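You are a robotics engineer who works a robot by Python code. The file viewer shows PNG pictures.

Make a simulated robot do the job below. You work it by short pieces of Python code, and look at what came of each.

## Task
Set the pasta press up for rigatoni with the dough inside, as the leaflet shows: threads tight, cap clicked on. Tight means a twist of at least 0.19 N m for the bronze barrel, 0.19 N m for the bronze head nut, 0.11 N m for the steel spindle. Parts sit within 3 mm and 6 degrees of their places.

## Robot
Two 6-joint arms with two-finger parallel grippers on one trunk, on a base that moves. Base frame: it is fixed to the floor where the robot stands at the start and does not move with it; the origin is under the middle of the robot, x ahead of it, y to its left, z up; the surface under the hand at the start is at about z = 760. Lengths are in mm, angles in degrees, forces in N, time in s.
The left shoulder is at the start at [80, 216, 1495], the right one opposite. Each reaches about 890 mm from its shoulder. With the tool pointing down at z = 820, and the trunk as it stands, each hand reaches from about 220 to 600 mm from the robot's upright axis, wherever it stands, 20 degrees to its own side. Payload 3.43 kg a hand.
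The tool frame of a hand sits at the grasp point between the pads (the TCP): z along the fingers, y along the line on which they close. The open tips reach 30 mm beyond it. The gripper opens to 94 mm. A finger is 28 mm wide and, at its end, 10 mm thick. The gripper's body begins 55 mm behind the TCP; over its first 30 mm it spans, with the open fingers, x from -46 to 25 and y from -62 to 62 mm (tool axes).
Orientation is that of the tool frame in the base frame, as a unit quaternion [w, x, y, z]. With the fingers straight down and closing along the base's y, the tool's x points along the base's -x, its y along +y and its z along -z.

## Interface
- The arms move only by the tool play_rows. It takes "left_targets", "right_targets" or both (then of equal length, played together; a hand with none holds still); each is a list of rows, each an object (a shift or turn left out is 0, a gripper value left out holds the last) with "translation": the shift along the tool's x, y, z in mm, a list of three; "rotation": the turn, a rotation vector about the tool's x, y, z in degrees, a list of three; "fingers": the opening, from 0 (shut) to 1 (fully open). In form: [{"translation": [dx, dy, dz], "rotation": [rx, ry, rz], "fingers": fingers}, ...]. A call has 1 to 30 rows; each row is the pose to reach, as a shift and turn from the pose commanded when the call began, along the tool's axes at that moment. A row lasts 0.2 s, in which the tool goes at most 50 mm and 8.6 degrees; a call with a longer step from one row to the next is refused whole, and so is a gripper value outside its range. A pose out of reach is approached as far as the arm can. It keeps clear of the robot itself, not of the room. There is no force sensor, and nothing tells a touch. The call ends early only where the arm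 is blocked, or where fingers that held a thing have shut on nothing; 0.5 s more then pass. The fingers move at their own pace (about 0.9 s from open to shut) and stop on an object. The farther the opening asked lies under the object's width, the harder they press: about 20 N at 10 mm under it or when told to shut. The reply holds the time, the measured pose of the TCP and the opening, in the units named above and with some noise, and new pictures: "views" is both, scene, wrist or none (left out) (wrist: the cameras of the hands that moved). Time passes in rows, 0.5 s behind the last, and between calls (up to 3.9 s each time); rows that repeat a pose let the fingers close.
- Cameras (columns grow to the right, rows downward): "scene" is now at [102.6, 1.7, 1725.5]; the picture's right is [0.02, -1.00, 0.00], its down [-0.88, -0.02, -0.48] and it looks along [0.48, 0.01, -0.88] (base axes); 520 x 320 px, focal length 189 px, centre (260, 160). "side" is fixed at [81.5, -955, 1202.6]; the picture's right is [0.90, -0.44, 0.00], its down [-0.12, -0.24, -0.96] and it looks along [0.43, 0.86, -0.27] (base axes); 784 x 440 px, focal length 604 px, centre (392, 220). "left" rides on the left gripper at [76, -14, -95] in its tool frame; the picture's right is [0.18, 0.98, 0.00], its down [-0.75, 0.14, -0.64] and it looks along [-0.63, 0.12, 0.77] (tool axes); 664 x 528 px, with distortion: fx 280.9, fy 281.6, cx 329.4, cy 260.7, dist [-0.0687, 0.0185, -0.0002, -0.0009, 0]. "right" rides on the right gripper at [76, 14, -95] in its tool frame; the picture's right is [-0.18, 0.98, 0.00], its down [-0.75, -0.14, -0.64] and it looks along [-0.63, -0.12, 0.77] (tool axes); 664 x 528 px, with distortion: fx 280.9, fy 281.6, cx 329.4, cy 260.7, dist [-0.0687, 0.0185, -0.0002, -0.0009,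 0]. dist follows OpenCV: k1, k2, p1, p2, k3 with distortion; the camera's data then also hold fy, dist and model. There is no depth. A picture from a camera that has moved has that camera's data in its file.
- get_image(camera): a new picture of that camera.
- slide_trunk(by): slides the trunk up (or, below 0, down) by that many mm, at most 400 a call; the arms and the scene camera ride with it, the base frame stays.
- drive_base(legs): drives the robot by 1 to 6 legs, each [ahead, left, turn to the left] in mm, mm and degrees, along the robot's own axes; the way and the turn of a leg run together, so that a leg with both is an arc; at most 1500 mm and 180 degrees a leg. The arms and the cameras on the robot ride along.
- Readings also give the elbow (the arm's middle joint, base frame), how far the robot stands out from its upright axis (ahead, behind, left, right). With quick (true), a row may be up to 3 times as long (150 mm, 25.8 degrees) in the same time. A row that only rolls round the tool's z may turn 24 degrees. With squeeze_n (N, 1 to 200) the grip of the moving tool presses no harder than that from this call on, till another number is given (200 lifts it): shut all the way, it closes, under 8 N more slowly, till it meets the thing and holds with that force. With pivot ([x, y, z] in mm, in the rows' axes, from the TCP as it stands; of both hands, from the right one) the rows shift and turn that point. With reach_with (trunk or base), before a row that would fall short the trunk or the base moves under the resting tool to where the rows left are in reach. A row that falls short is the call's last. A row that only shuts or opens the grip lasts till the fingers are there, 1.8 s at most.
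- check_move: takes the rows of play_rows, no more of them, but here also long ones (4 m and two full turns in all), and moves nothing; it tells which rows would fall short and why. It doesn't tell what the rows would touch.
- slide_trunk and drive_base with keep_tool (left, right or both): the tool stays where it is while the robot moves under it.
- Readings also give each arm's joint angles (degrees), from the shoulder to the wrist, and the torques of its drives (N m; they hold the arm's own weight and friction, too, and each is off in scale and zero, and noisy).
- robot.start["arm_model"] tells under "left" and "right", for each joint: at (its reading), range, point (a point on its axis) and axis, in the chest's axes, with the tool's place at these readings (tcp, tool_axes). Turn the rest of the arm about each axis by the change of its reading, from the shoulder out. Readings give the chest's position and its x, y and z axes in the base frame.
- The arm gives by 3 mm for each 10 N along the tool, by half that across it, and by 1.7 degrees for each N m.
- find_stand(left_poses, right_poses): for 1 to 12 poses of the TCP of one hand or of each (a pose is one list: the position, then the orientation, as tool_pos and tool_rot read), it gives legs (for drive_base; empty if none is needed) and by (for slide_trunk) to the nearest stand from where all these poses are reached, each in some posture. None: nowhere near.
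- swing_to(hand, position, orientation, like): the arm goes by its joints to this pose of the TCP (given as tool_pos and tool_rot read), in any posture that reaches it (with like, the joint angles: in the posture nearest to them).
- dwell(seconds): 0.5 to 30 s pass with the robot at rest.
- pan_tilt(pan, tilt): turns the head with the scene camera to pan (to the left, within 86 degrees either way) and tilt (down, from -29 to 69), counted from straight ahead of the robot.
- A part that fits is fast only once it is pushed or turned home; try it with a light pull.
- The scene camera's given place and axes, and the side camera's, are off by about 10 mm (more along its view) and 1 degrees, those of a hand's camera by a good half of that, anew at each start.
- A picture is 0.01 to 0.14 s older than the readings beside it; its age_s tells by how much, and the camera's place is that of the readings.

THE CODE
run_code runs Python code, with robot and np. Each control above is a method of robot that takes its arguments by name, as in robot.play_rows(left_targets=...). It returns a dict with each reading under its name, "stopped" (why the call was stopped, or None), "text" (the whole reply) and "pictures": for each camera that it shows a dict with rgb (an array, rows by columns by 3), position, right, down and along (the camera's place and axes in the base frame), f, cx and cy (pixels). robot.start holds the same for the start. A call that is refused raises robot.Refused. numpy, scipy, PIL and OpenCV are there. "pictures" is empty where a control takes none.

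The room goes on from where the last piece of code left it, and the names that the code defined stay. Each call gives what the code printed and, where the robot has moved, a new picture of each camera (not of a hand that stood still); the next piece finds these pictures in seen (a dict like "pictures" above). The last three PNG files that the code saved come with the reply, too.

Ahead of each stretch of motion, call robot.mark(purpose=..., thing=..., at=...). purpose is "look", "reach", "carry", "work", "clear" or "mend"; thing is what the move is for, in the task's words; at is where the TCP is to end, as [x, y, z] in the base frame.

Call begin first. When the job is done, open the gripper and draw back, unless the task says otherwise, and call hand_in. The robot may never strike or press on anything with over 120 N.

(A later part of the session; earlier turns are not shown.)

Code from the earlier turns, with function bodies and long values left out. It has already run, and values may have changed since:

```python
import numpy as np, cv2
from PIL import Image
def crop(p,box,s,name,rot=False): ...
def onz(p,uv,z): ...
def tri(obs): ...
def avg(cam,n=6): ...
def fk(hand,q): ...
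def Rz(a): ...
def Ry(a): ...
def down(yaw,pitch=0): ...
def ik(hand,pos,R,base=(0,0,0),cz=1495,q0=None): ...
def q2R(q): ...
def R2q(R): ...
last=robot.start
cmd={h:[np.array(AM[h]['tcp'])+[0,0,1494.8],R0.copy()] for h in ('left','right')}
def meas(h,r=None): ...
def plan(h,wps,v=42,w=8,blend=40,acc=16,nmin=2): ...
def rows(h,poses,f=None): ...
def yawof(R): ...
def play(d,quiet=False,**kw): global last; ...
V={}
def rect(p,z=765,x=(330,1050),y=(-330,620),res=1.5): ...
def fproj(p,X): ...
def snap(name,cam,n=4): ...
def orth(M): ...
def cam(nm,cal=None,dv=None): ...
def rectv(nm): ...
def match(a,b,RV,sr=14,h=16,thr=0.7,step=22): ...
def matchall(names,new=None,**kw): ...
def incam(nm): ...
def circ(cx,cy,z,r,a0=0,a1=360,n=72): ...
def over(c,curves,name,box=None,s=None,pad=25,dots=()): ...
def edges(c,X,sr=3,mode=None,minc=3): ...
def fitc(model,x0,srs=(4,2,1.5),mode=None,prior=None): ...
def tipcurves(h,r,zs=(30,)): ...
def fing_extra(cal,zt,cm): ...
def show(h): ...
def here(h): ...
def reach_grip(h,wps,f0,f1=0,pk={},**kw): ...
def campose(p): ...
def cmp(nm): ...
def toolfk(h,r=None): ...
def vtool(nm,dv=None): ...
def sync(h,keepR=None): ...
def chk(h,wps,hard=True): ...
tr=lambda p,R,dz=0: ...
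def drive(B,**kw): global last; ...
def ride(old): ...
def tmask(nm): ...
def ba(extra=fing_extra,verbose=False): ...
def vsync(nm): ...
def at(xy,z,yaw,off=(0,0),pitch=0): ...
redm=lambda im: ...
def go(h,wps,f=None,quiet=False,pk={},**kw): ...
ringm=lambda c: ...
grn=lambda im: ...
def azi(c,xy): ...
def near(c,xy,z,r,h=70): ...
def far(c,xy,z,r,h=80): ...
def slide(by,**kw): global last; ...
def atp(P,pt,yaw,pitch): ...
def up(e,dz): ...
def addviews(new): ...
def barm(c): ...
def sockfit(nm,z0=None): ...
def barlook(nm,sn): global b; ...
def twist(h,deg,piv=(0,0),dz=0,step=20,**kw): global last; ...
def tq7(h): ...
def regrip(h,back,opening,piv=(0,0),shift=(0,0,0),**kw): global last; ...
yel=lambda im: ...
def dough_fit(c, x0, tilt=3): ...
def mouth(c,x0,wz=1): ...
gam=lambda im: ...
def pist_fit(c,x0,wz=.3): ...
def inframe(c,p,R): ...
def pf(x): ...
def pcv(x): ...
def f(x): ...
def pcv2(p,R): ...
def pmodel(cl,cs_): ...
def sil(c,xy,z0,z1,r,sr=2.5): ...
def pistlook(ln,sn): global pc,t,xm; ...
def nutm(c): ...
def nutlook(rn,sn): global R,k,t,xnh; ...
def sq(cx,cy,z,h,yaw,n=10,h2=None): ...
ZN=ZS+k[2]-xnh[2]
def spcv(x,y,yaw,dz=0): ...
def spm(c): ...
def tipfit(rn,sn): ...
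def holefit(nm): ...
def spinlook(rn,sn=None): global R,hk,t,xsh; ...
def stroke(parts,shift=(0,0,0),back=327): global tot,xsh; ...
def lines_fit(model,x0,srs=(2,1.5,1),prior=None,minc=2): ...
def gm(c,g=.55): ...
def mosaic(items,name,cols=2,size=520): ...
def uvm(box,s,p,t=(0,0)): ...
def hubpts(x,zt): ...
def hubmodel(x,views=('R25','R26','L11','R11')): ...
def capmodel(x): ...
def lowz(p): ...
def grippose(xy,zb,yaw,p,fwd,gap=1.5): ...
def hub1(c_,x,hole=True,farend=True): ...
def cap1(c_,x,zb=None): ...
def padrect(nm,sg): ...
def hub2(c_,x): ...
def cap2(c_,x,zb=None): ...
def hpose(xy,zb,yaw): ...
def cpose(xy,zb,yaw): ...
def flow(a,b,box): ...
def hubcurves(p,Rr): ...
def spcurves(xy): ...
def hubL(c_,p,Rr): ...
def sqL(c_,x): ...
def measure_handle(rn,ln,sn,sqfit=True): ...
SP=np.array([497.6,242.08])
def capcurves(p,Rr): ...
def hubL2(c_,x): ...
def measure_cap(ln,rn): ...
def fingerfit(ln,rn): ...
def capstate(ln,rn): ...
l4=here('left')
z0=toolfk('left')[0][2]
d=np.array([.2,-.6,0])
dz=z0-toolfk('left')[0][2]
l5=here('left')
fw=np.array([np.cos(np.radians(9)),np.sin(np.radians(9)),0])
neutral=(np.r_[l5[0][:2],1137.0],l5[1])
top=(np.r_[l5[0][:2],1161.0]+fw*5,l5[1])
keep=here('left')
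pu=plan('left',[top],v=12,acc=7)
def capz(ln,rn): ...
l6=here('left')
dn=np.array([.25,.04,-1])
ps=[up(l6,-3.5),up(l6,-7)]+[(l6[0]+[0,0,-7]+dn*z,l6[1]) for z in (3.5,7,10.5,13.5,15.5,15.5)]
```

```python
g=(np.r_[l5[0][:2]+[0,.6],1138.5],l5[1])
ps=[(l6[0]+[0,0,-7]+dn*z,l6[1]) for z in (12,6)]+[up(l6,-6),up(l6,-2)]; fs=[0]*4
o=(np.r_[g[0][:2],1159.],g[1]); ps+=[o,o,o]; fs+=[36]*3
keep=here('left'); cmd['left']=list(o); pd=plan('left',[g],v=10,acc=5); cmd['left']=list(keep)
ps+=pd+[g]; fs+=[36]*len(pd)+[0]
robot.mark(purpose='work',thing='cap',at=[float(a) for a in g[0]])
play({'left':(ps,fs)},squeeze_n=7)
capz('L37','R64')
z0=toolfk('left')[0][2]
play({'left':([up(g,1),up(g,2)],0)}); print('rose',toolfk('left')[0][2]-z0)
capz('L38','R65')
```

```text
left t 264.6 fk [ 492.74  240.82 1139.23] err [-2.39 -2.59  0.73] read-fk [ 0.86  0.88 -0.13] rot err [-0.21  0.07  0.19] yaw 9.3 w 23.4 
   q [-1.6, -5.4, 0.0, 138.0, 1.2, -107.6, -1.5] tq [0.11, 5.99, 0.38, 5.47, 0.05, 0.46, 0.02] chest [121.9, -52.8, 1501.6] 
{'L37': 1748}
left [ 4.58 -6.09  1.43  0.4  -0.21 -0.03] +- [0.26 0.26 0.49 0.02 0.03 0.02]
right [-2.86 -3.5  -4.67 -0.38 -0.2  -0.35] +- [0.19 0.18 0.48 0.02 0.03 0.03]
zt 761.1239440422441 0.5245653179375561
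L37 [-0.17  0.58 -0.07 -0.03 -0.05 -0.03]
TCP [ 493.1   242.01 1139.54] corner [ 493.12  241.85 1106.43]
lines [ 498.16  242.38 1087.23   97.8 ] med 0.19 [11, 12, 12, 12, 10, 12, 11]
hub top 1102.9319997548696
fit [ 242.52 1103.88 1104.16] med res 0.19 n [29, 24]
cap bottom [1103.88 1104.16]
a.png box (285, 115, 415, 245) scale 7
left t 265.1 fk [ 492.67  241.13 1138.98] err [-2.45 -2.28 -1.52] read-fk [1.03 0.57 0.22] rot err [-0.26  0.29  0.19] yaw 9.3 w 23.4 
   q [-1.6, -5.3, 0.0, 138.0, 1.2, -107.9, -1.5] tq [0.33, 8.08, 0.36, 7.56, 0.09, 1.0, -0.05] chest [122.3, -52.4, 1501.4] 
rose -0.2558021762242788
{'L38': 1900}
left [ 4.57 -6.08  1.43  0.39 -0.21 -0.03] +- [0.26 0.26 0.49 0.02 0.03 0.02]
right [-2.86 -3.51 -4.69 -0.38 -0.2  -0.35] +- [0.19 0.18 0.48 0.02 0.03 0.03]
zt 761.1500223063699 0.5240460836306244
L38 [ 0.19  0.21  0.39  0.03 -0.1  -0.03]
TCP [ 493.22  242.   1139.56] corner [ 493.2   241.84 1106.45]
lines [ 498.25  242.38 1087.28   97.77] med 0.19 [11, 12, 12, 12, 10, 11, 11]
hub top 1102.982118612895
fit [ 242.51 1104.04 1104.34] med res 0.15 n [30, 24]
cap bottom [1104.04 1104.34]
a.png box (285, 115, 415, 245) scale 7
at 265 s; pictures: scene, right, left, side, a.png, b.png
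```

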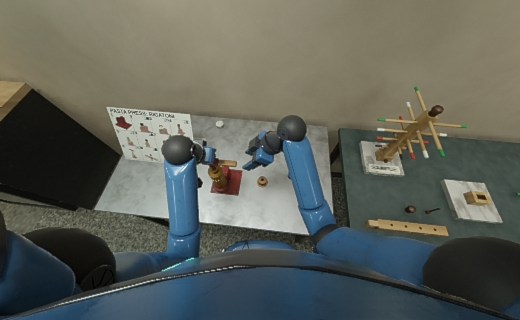

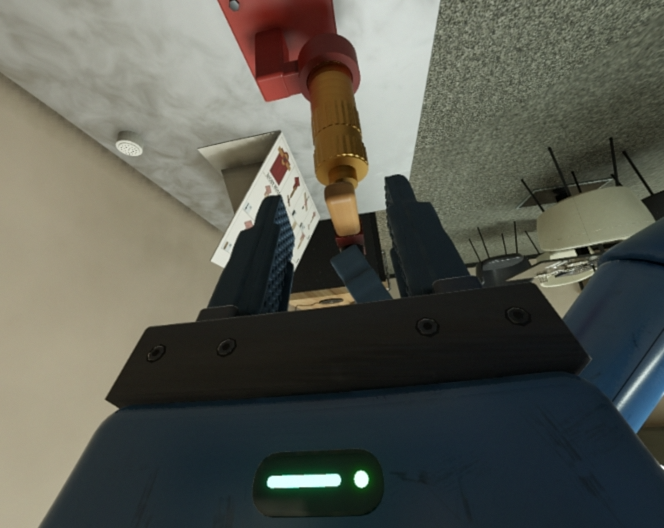

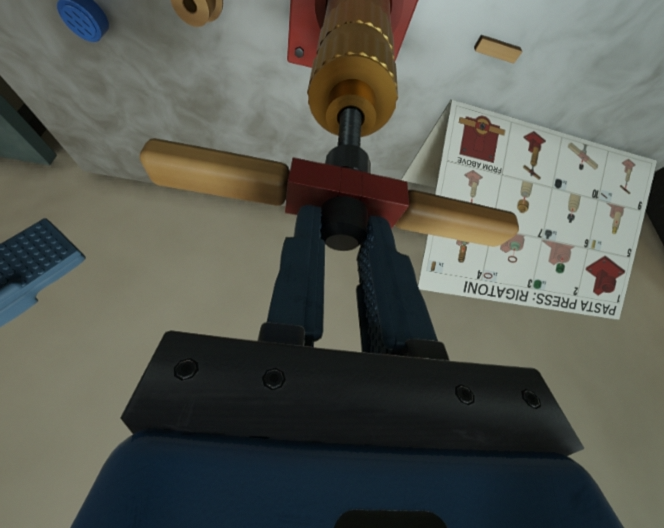

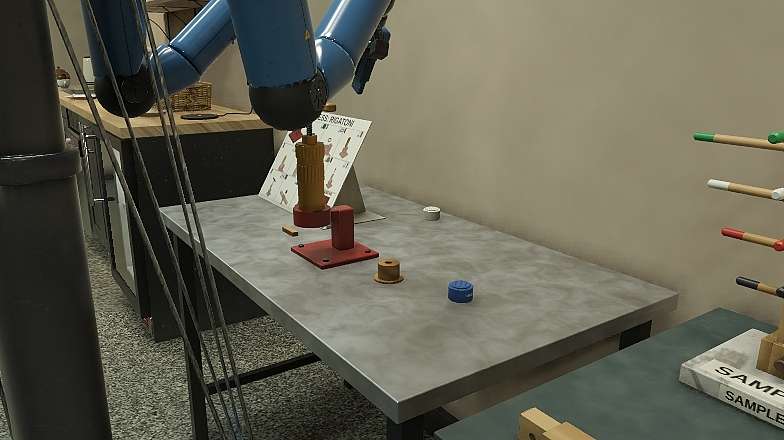

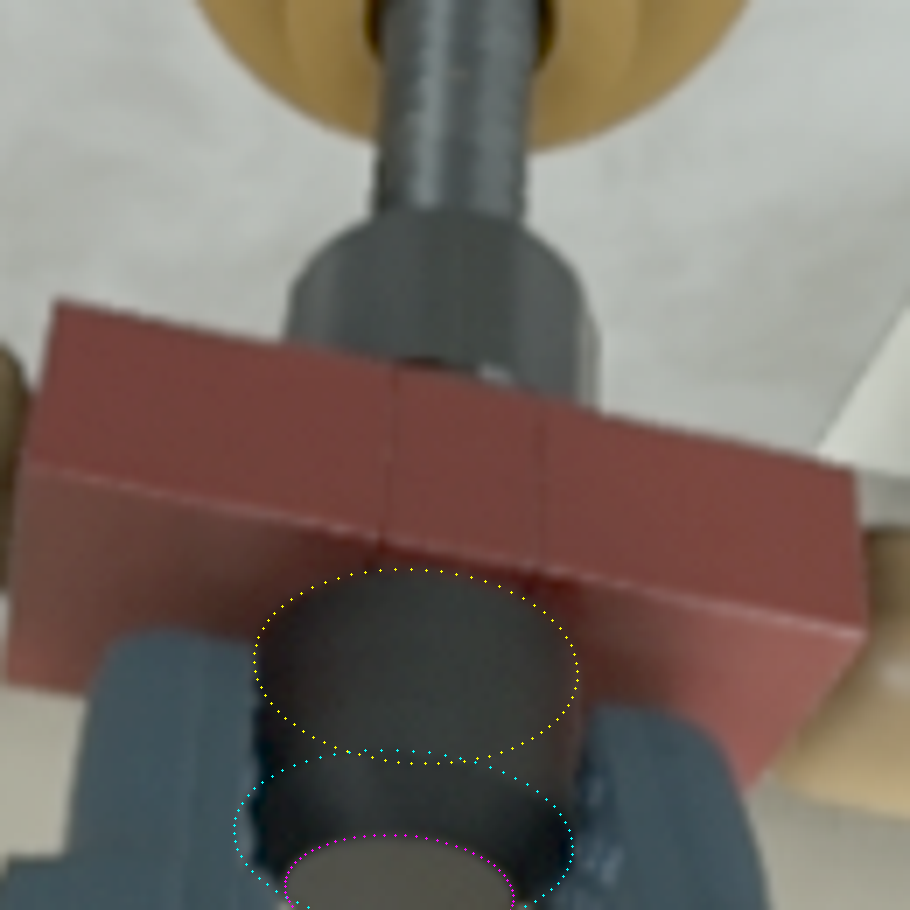

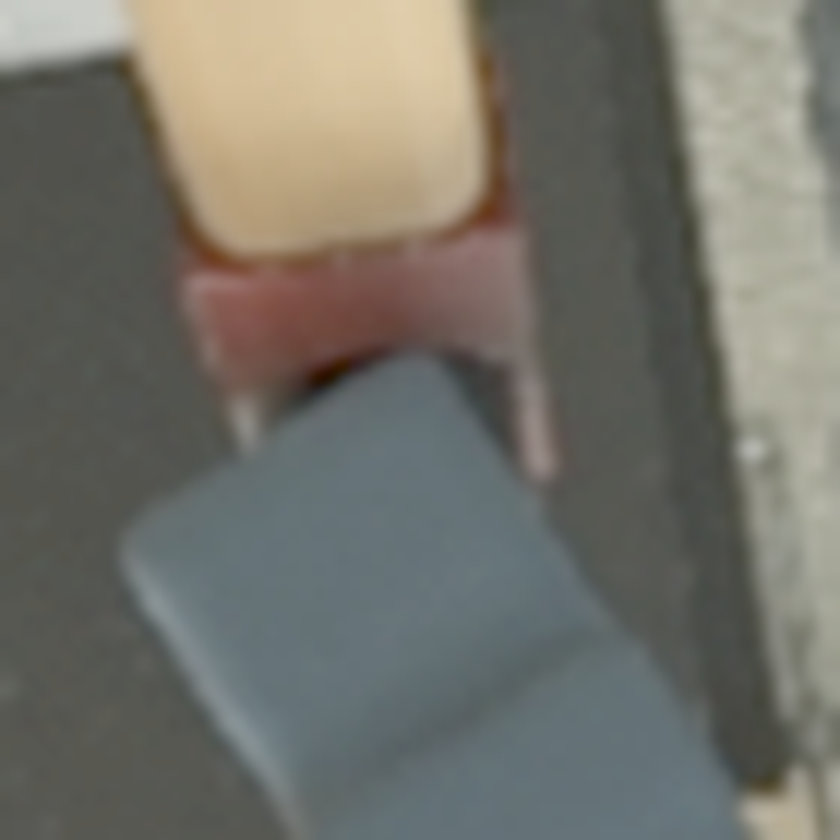

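```python
endL=(np.array([375,370,1135.]),down(5,27)); r0=here('right'); endR=(r0[0]+[15,-90,-15],down(90,33))
keep=here('left'); cmd['left']=list(g); pl=plan('left',[(g[0]-fw*32+[0,0,20],g[1]),endL],v=35,acc=12,blend=20); cmd['left']=list(keep)
pr=plan('right',[endR],v=25,acc=10); chk('left',pl); chk('right',pr)
robot.mark(purpose='clear',thing='cap',at=[float(a) for a in endL[0]])
play({'left':([g,g],[0,50])})
assert last['left_gripper_width']>42
play({'left':(pl,50),'right':(pr,50)})
snap('L39','left'); snap('R66','right'); snap('S60','side')
crop(gm(V['L39'],.7),(0,0,332,340),3,'a.png',rot=True); crop(gm(V['R66'],.7),(250,40,450,320),4,'b.png',rot=True); crop(V['S60'],(220,70,560,320),4,'c.png')
```

```text
left t 266.2 fk [ 493.44  241.18 1139.48] err [-1.68 -2.23  0.98] read-fk [ 0.66  0.72 -0.38] rot err [-0.23  0.17  0.18] yaw 9.3 w 50.5 
   q [-1.6, -5.2, 0.0, 137.9, 1.2, -107.8, -1.5] tq [0.43, 5.18, 0.26, 5.76, 0.17, 0.49, -0.08] chest [122.0, -52.5, 1501.6] 
left t 268.5 fk [ 372.45  367.61 1135.52] err [-2.55 -2.39  0.52] read-fk [0.05 0.29 0.08] rot err [-0.16  0.12  0.18] yaw 5.2 w 50.5 
   q [41.8, -12.1, 0.0, 142.8, 21.8, -111.2, -38.2] tq [0.21, 3.25, 0.34, 5.73, 0.43, 0.49, -0.06] chest [121.8, -52.7, 1501.5] 
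right t 268.5 fk [ 532.52   -2.54 1139.55] err [-2.56 -0.8   2.55] read-fk [-0.82 -0.46  0.25] rot err [0.14 0.08 0.05] yaw 90.1 w 49.9 
   q [-11.4, 1.0, 0.0, 128.2, 32.2, -110.8, -48.9] tq [0.99, 9.16, -0.03, 6.58, 0.34, 0.34, 0.0] chest [121.8, -52.7, 1501.5]
at 268 s; pictures: scene, right, left, side, a.png, b.png, c.png
```

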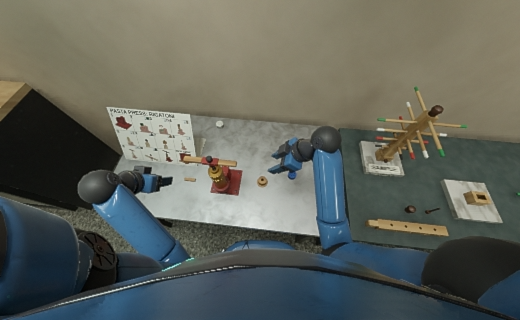

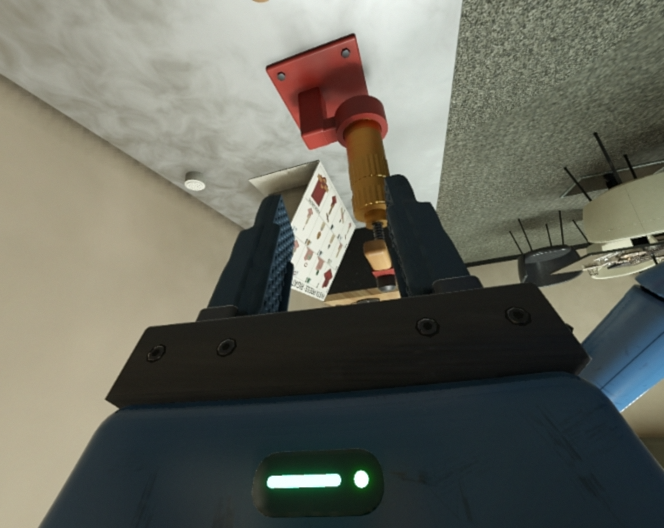

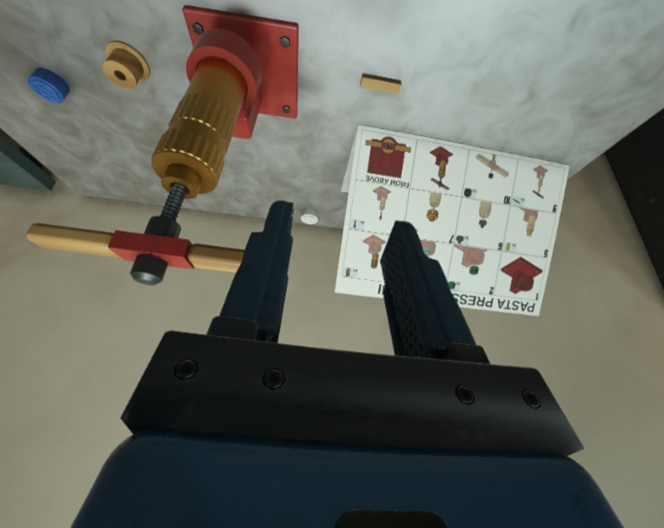

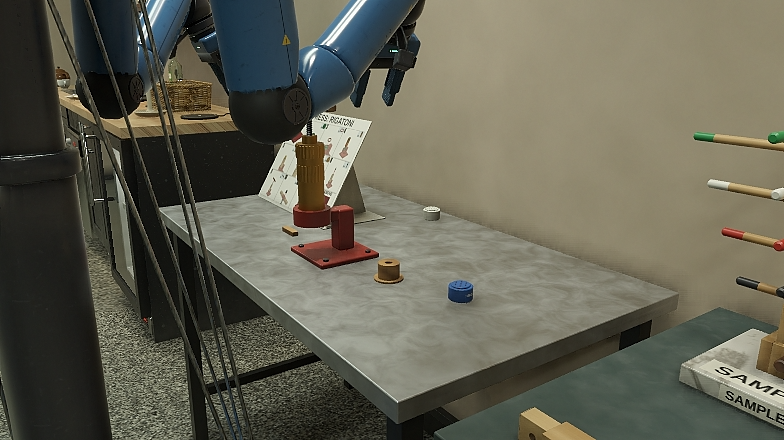

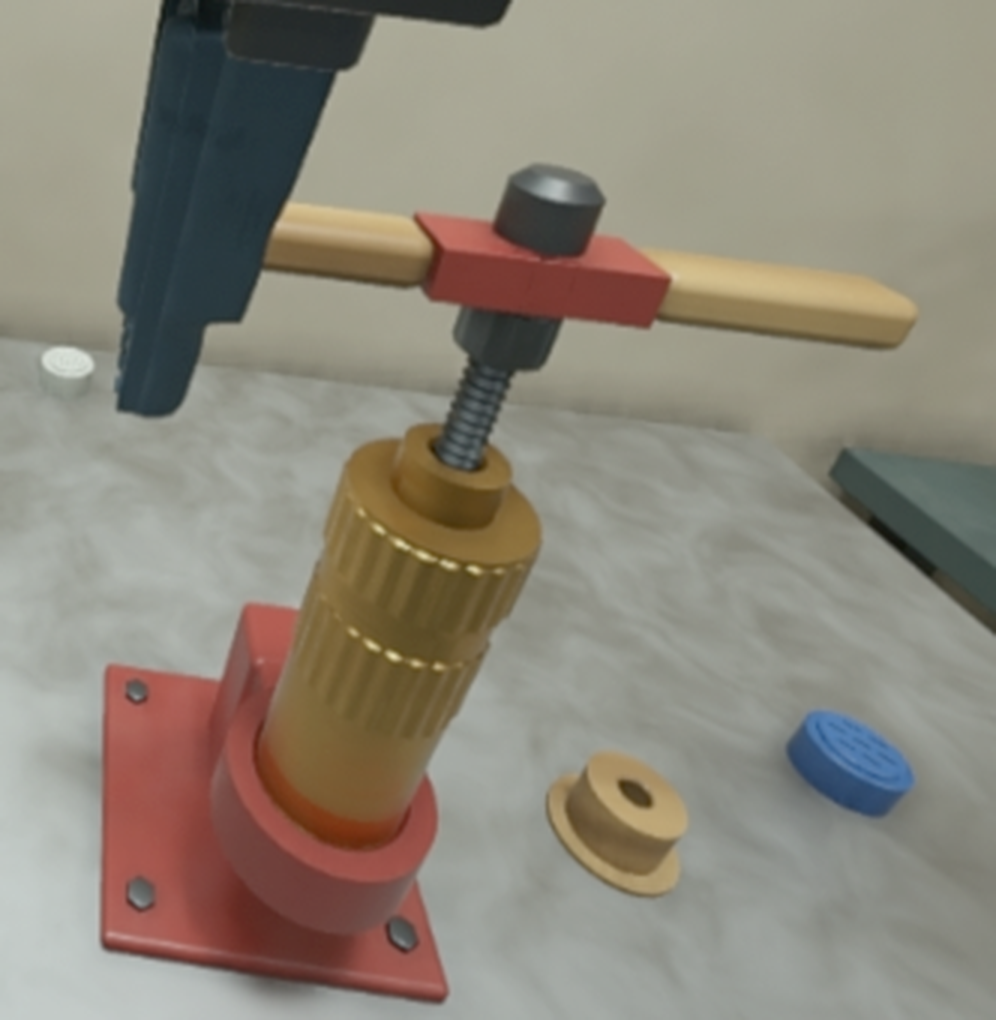

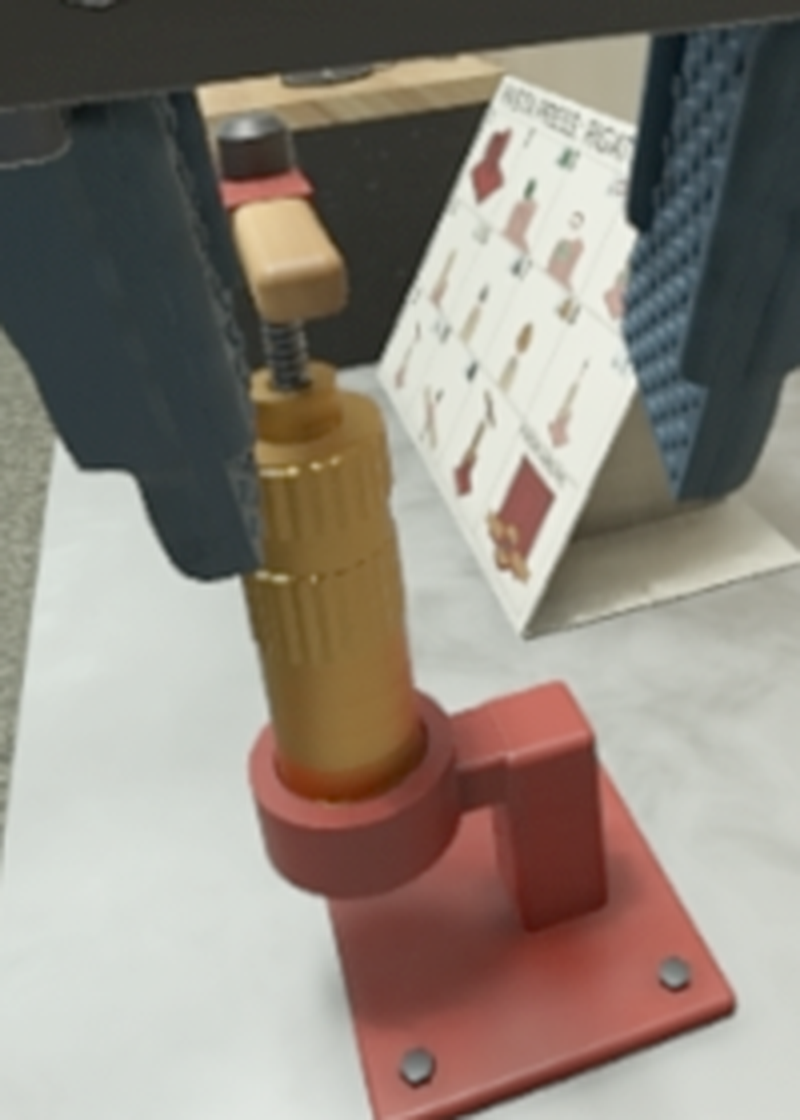

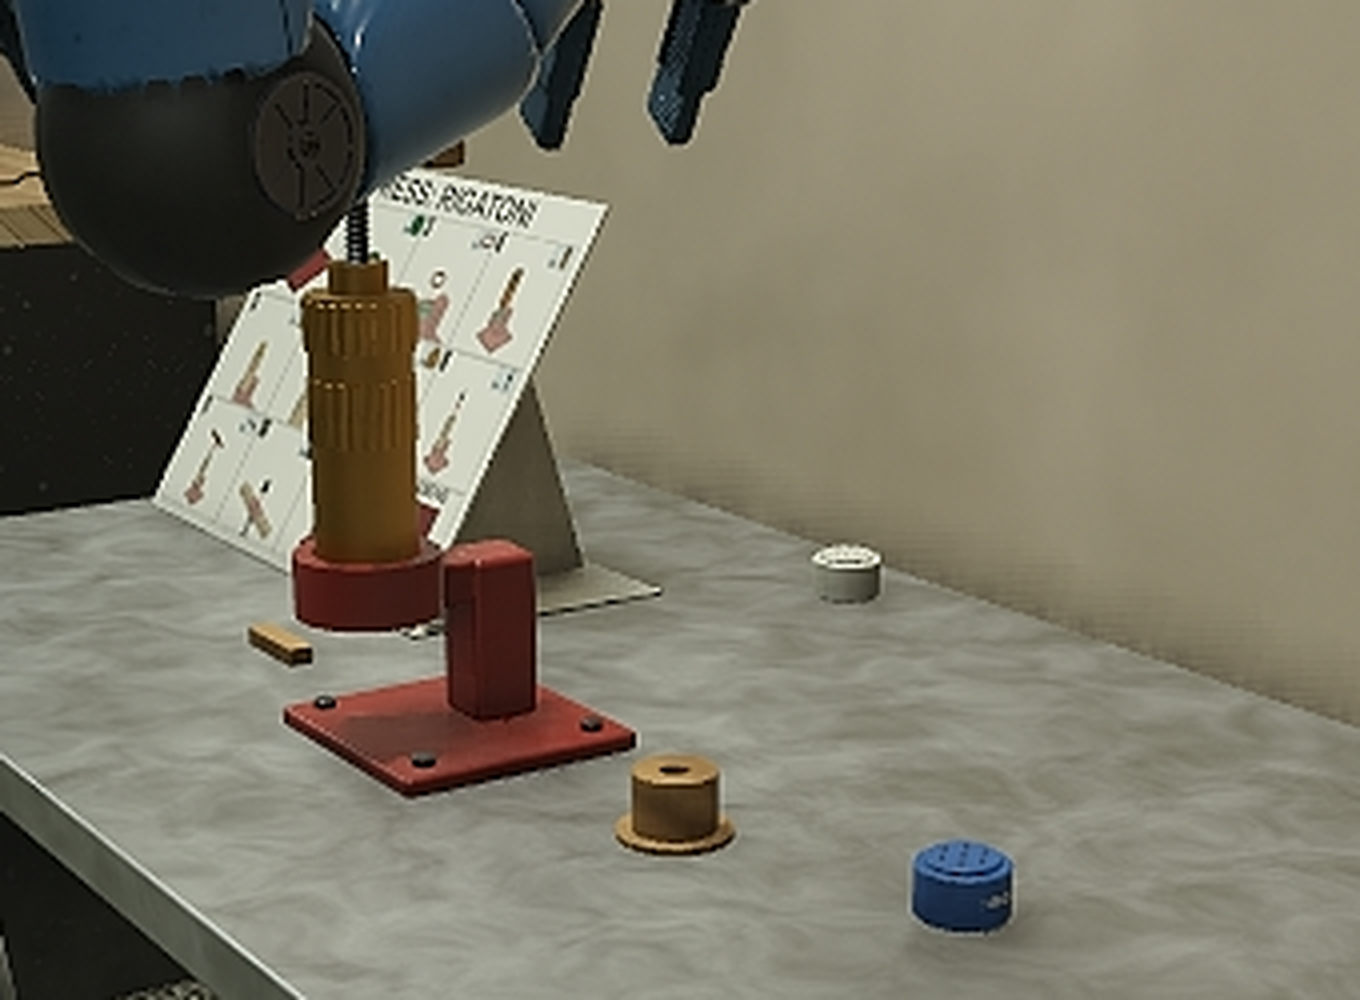

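```python
addviews(['L39']); cl=gm(cam('L39'))
xh=lines_fit(lambda x:hubL2(cl,x)[:7],[*SP,1087,97.7],prior=lambda x:(x[0]-497.9)*10); print('hub bottom',xh[2],'top',xh[2]+15.7,'yaw',xh[3])
s=fitc(lambda x:[near(cl,[497.9,x[0]],x[1],11.91,75),near(cl,[497.9,x[0]],x[2]+14.8,11.91,60)],[242.1,1104,1104],srs=(2,1.5,1)); print('cap gap',s[1:]-xh[2]-15.7)
fitc(lambda x:[near(cl,[497.6,x[0]],x[1],15.8,110)],[242.1,ZN],srs=(2,1.5,1))
Image.fromarray(np.concatenate([V['S0']['rgb'],V['S60']['rgb']],0)).resize((1176,1320),Image.LANCZOS).save('a.png')
```

```text
{'L39': 1349}
left [ 4.56 -6.1   1.47  0.39 -0.21 -0.03] +- [0.26 0.26 0.49 0.02 0.03 0.02]
right [-2.86 -3.52 -4.66 -0.38 -0.2  -0.35] +- [0.19 0.17 0.48 0.02 0.03 0.03]
zt 761.134948694666 0.5218458128460989
L39 [ 0.73  0.81 -0.06  0.03  0.02  0.03]
lines [ 497.9   241.98 1087.3    97.97] med 0.10 [12, 10, 12, 12, 10, 11, 12]
hub bottom 1087.2968291904049 top 1102.996829190405 yaw 97.9671498967398
fit [ 242.17 1104.18 1103.99] med res 0.19 n [25, 24]
cap gap [1.18 0.99]
fit [ 242.14 1031.18] med res 0.09 n [41]
at 268 s; pictures: a.png
```

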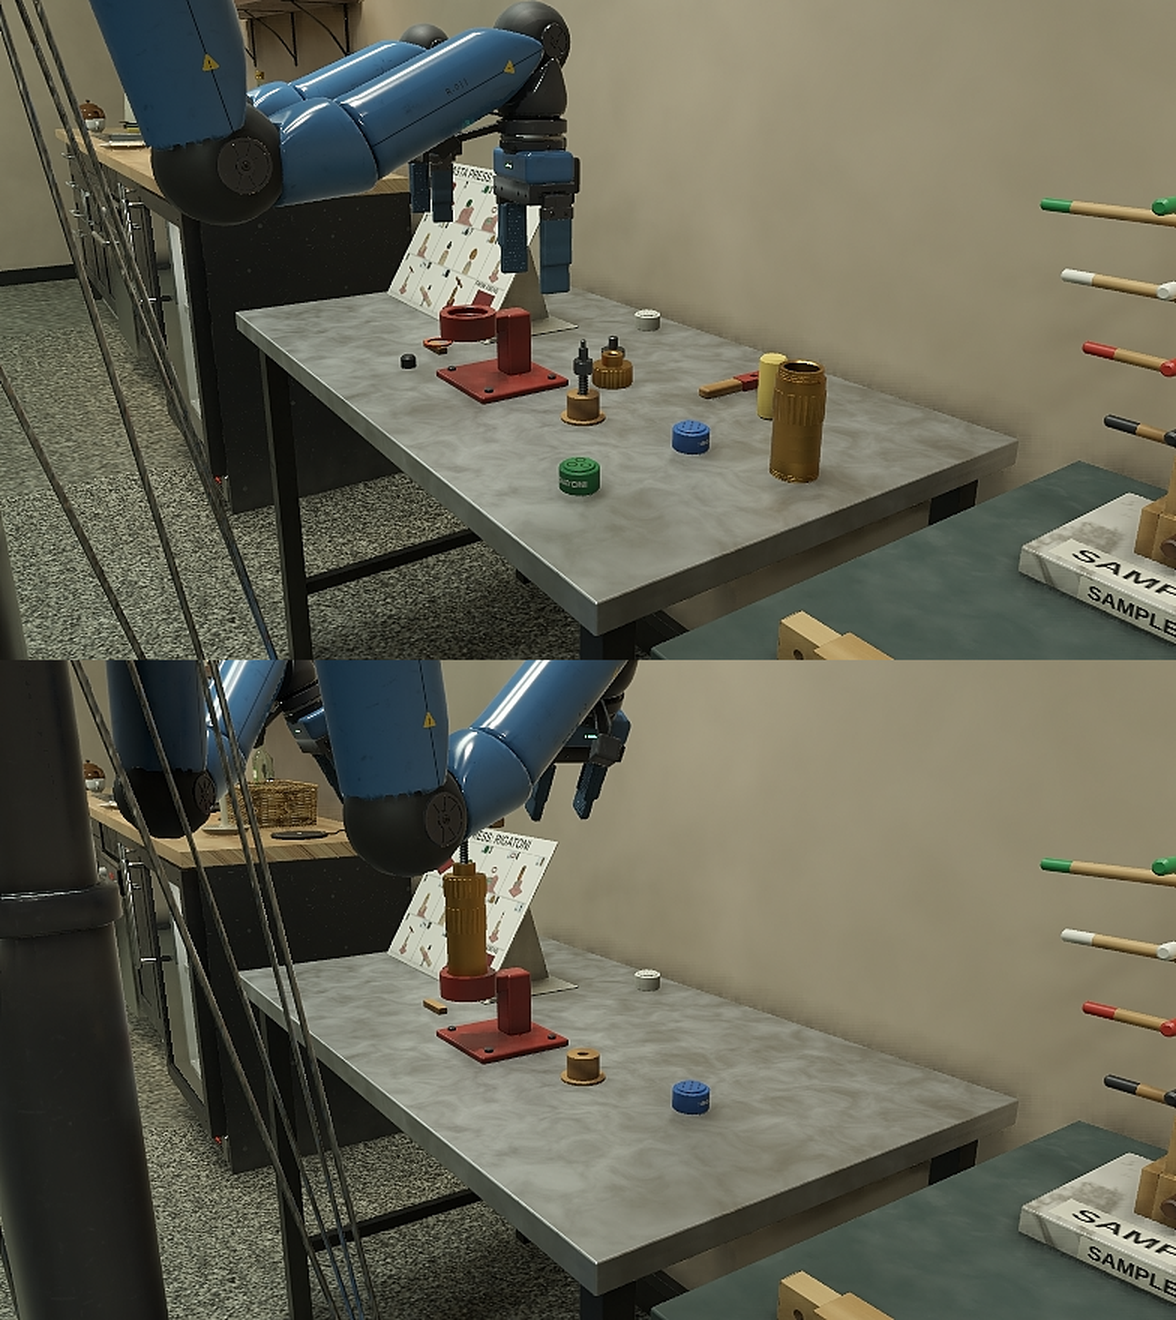

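Request:
hand_in()

```text
Handed in.
```

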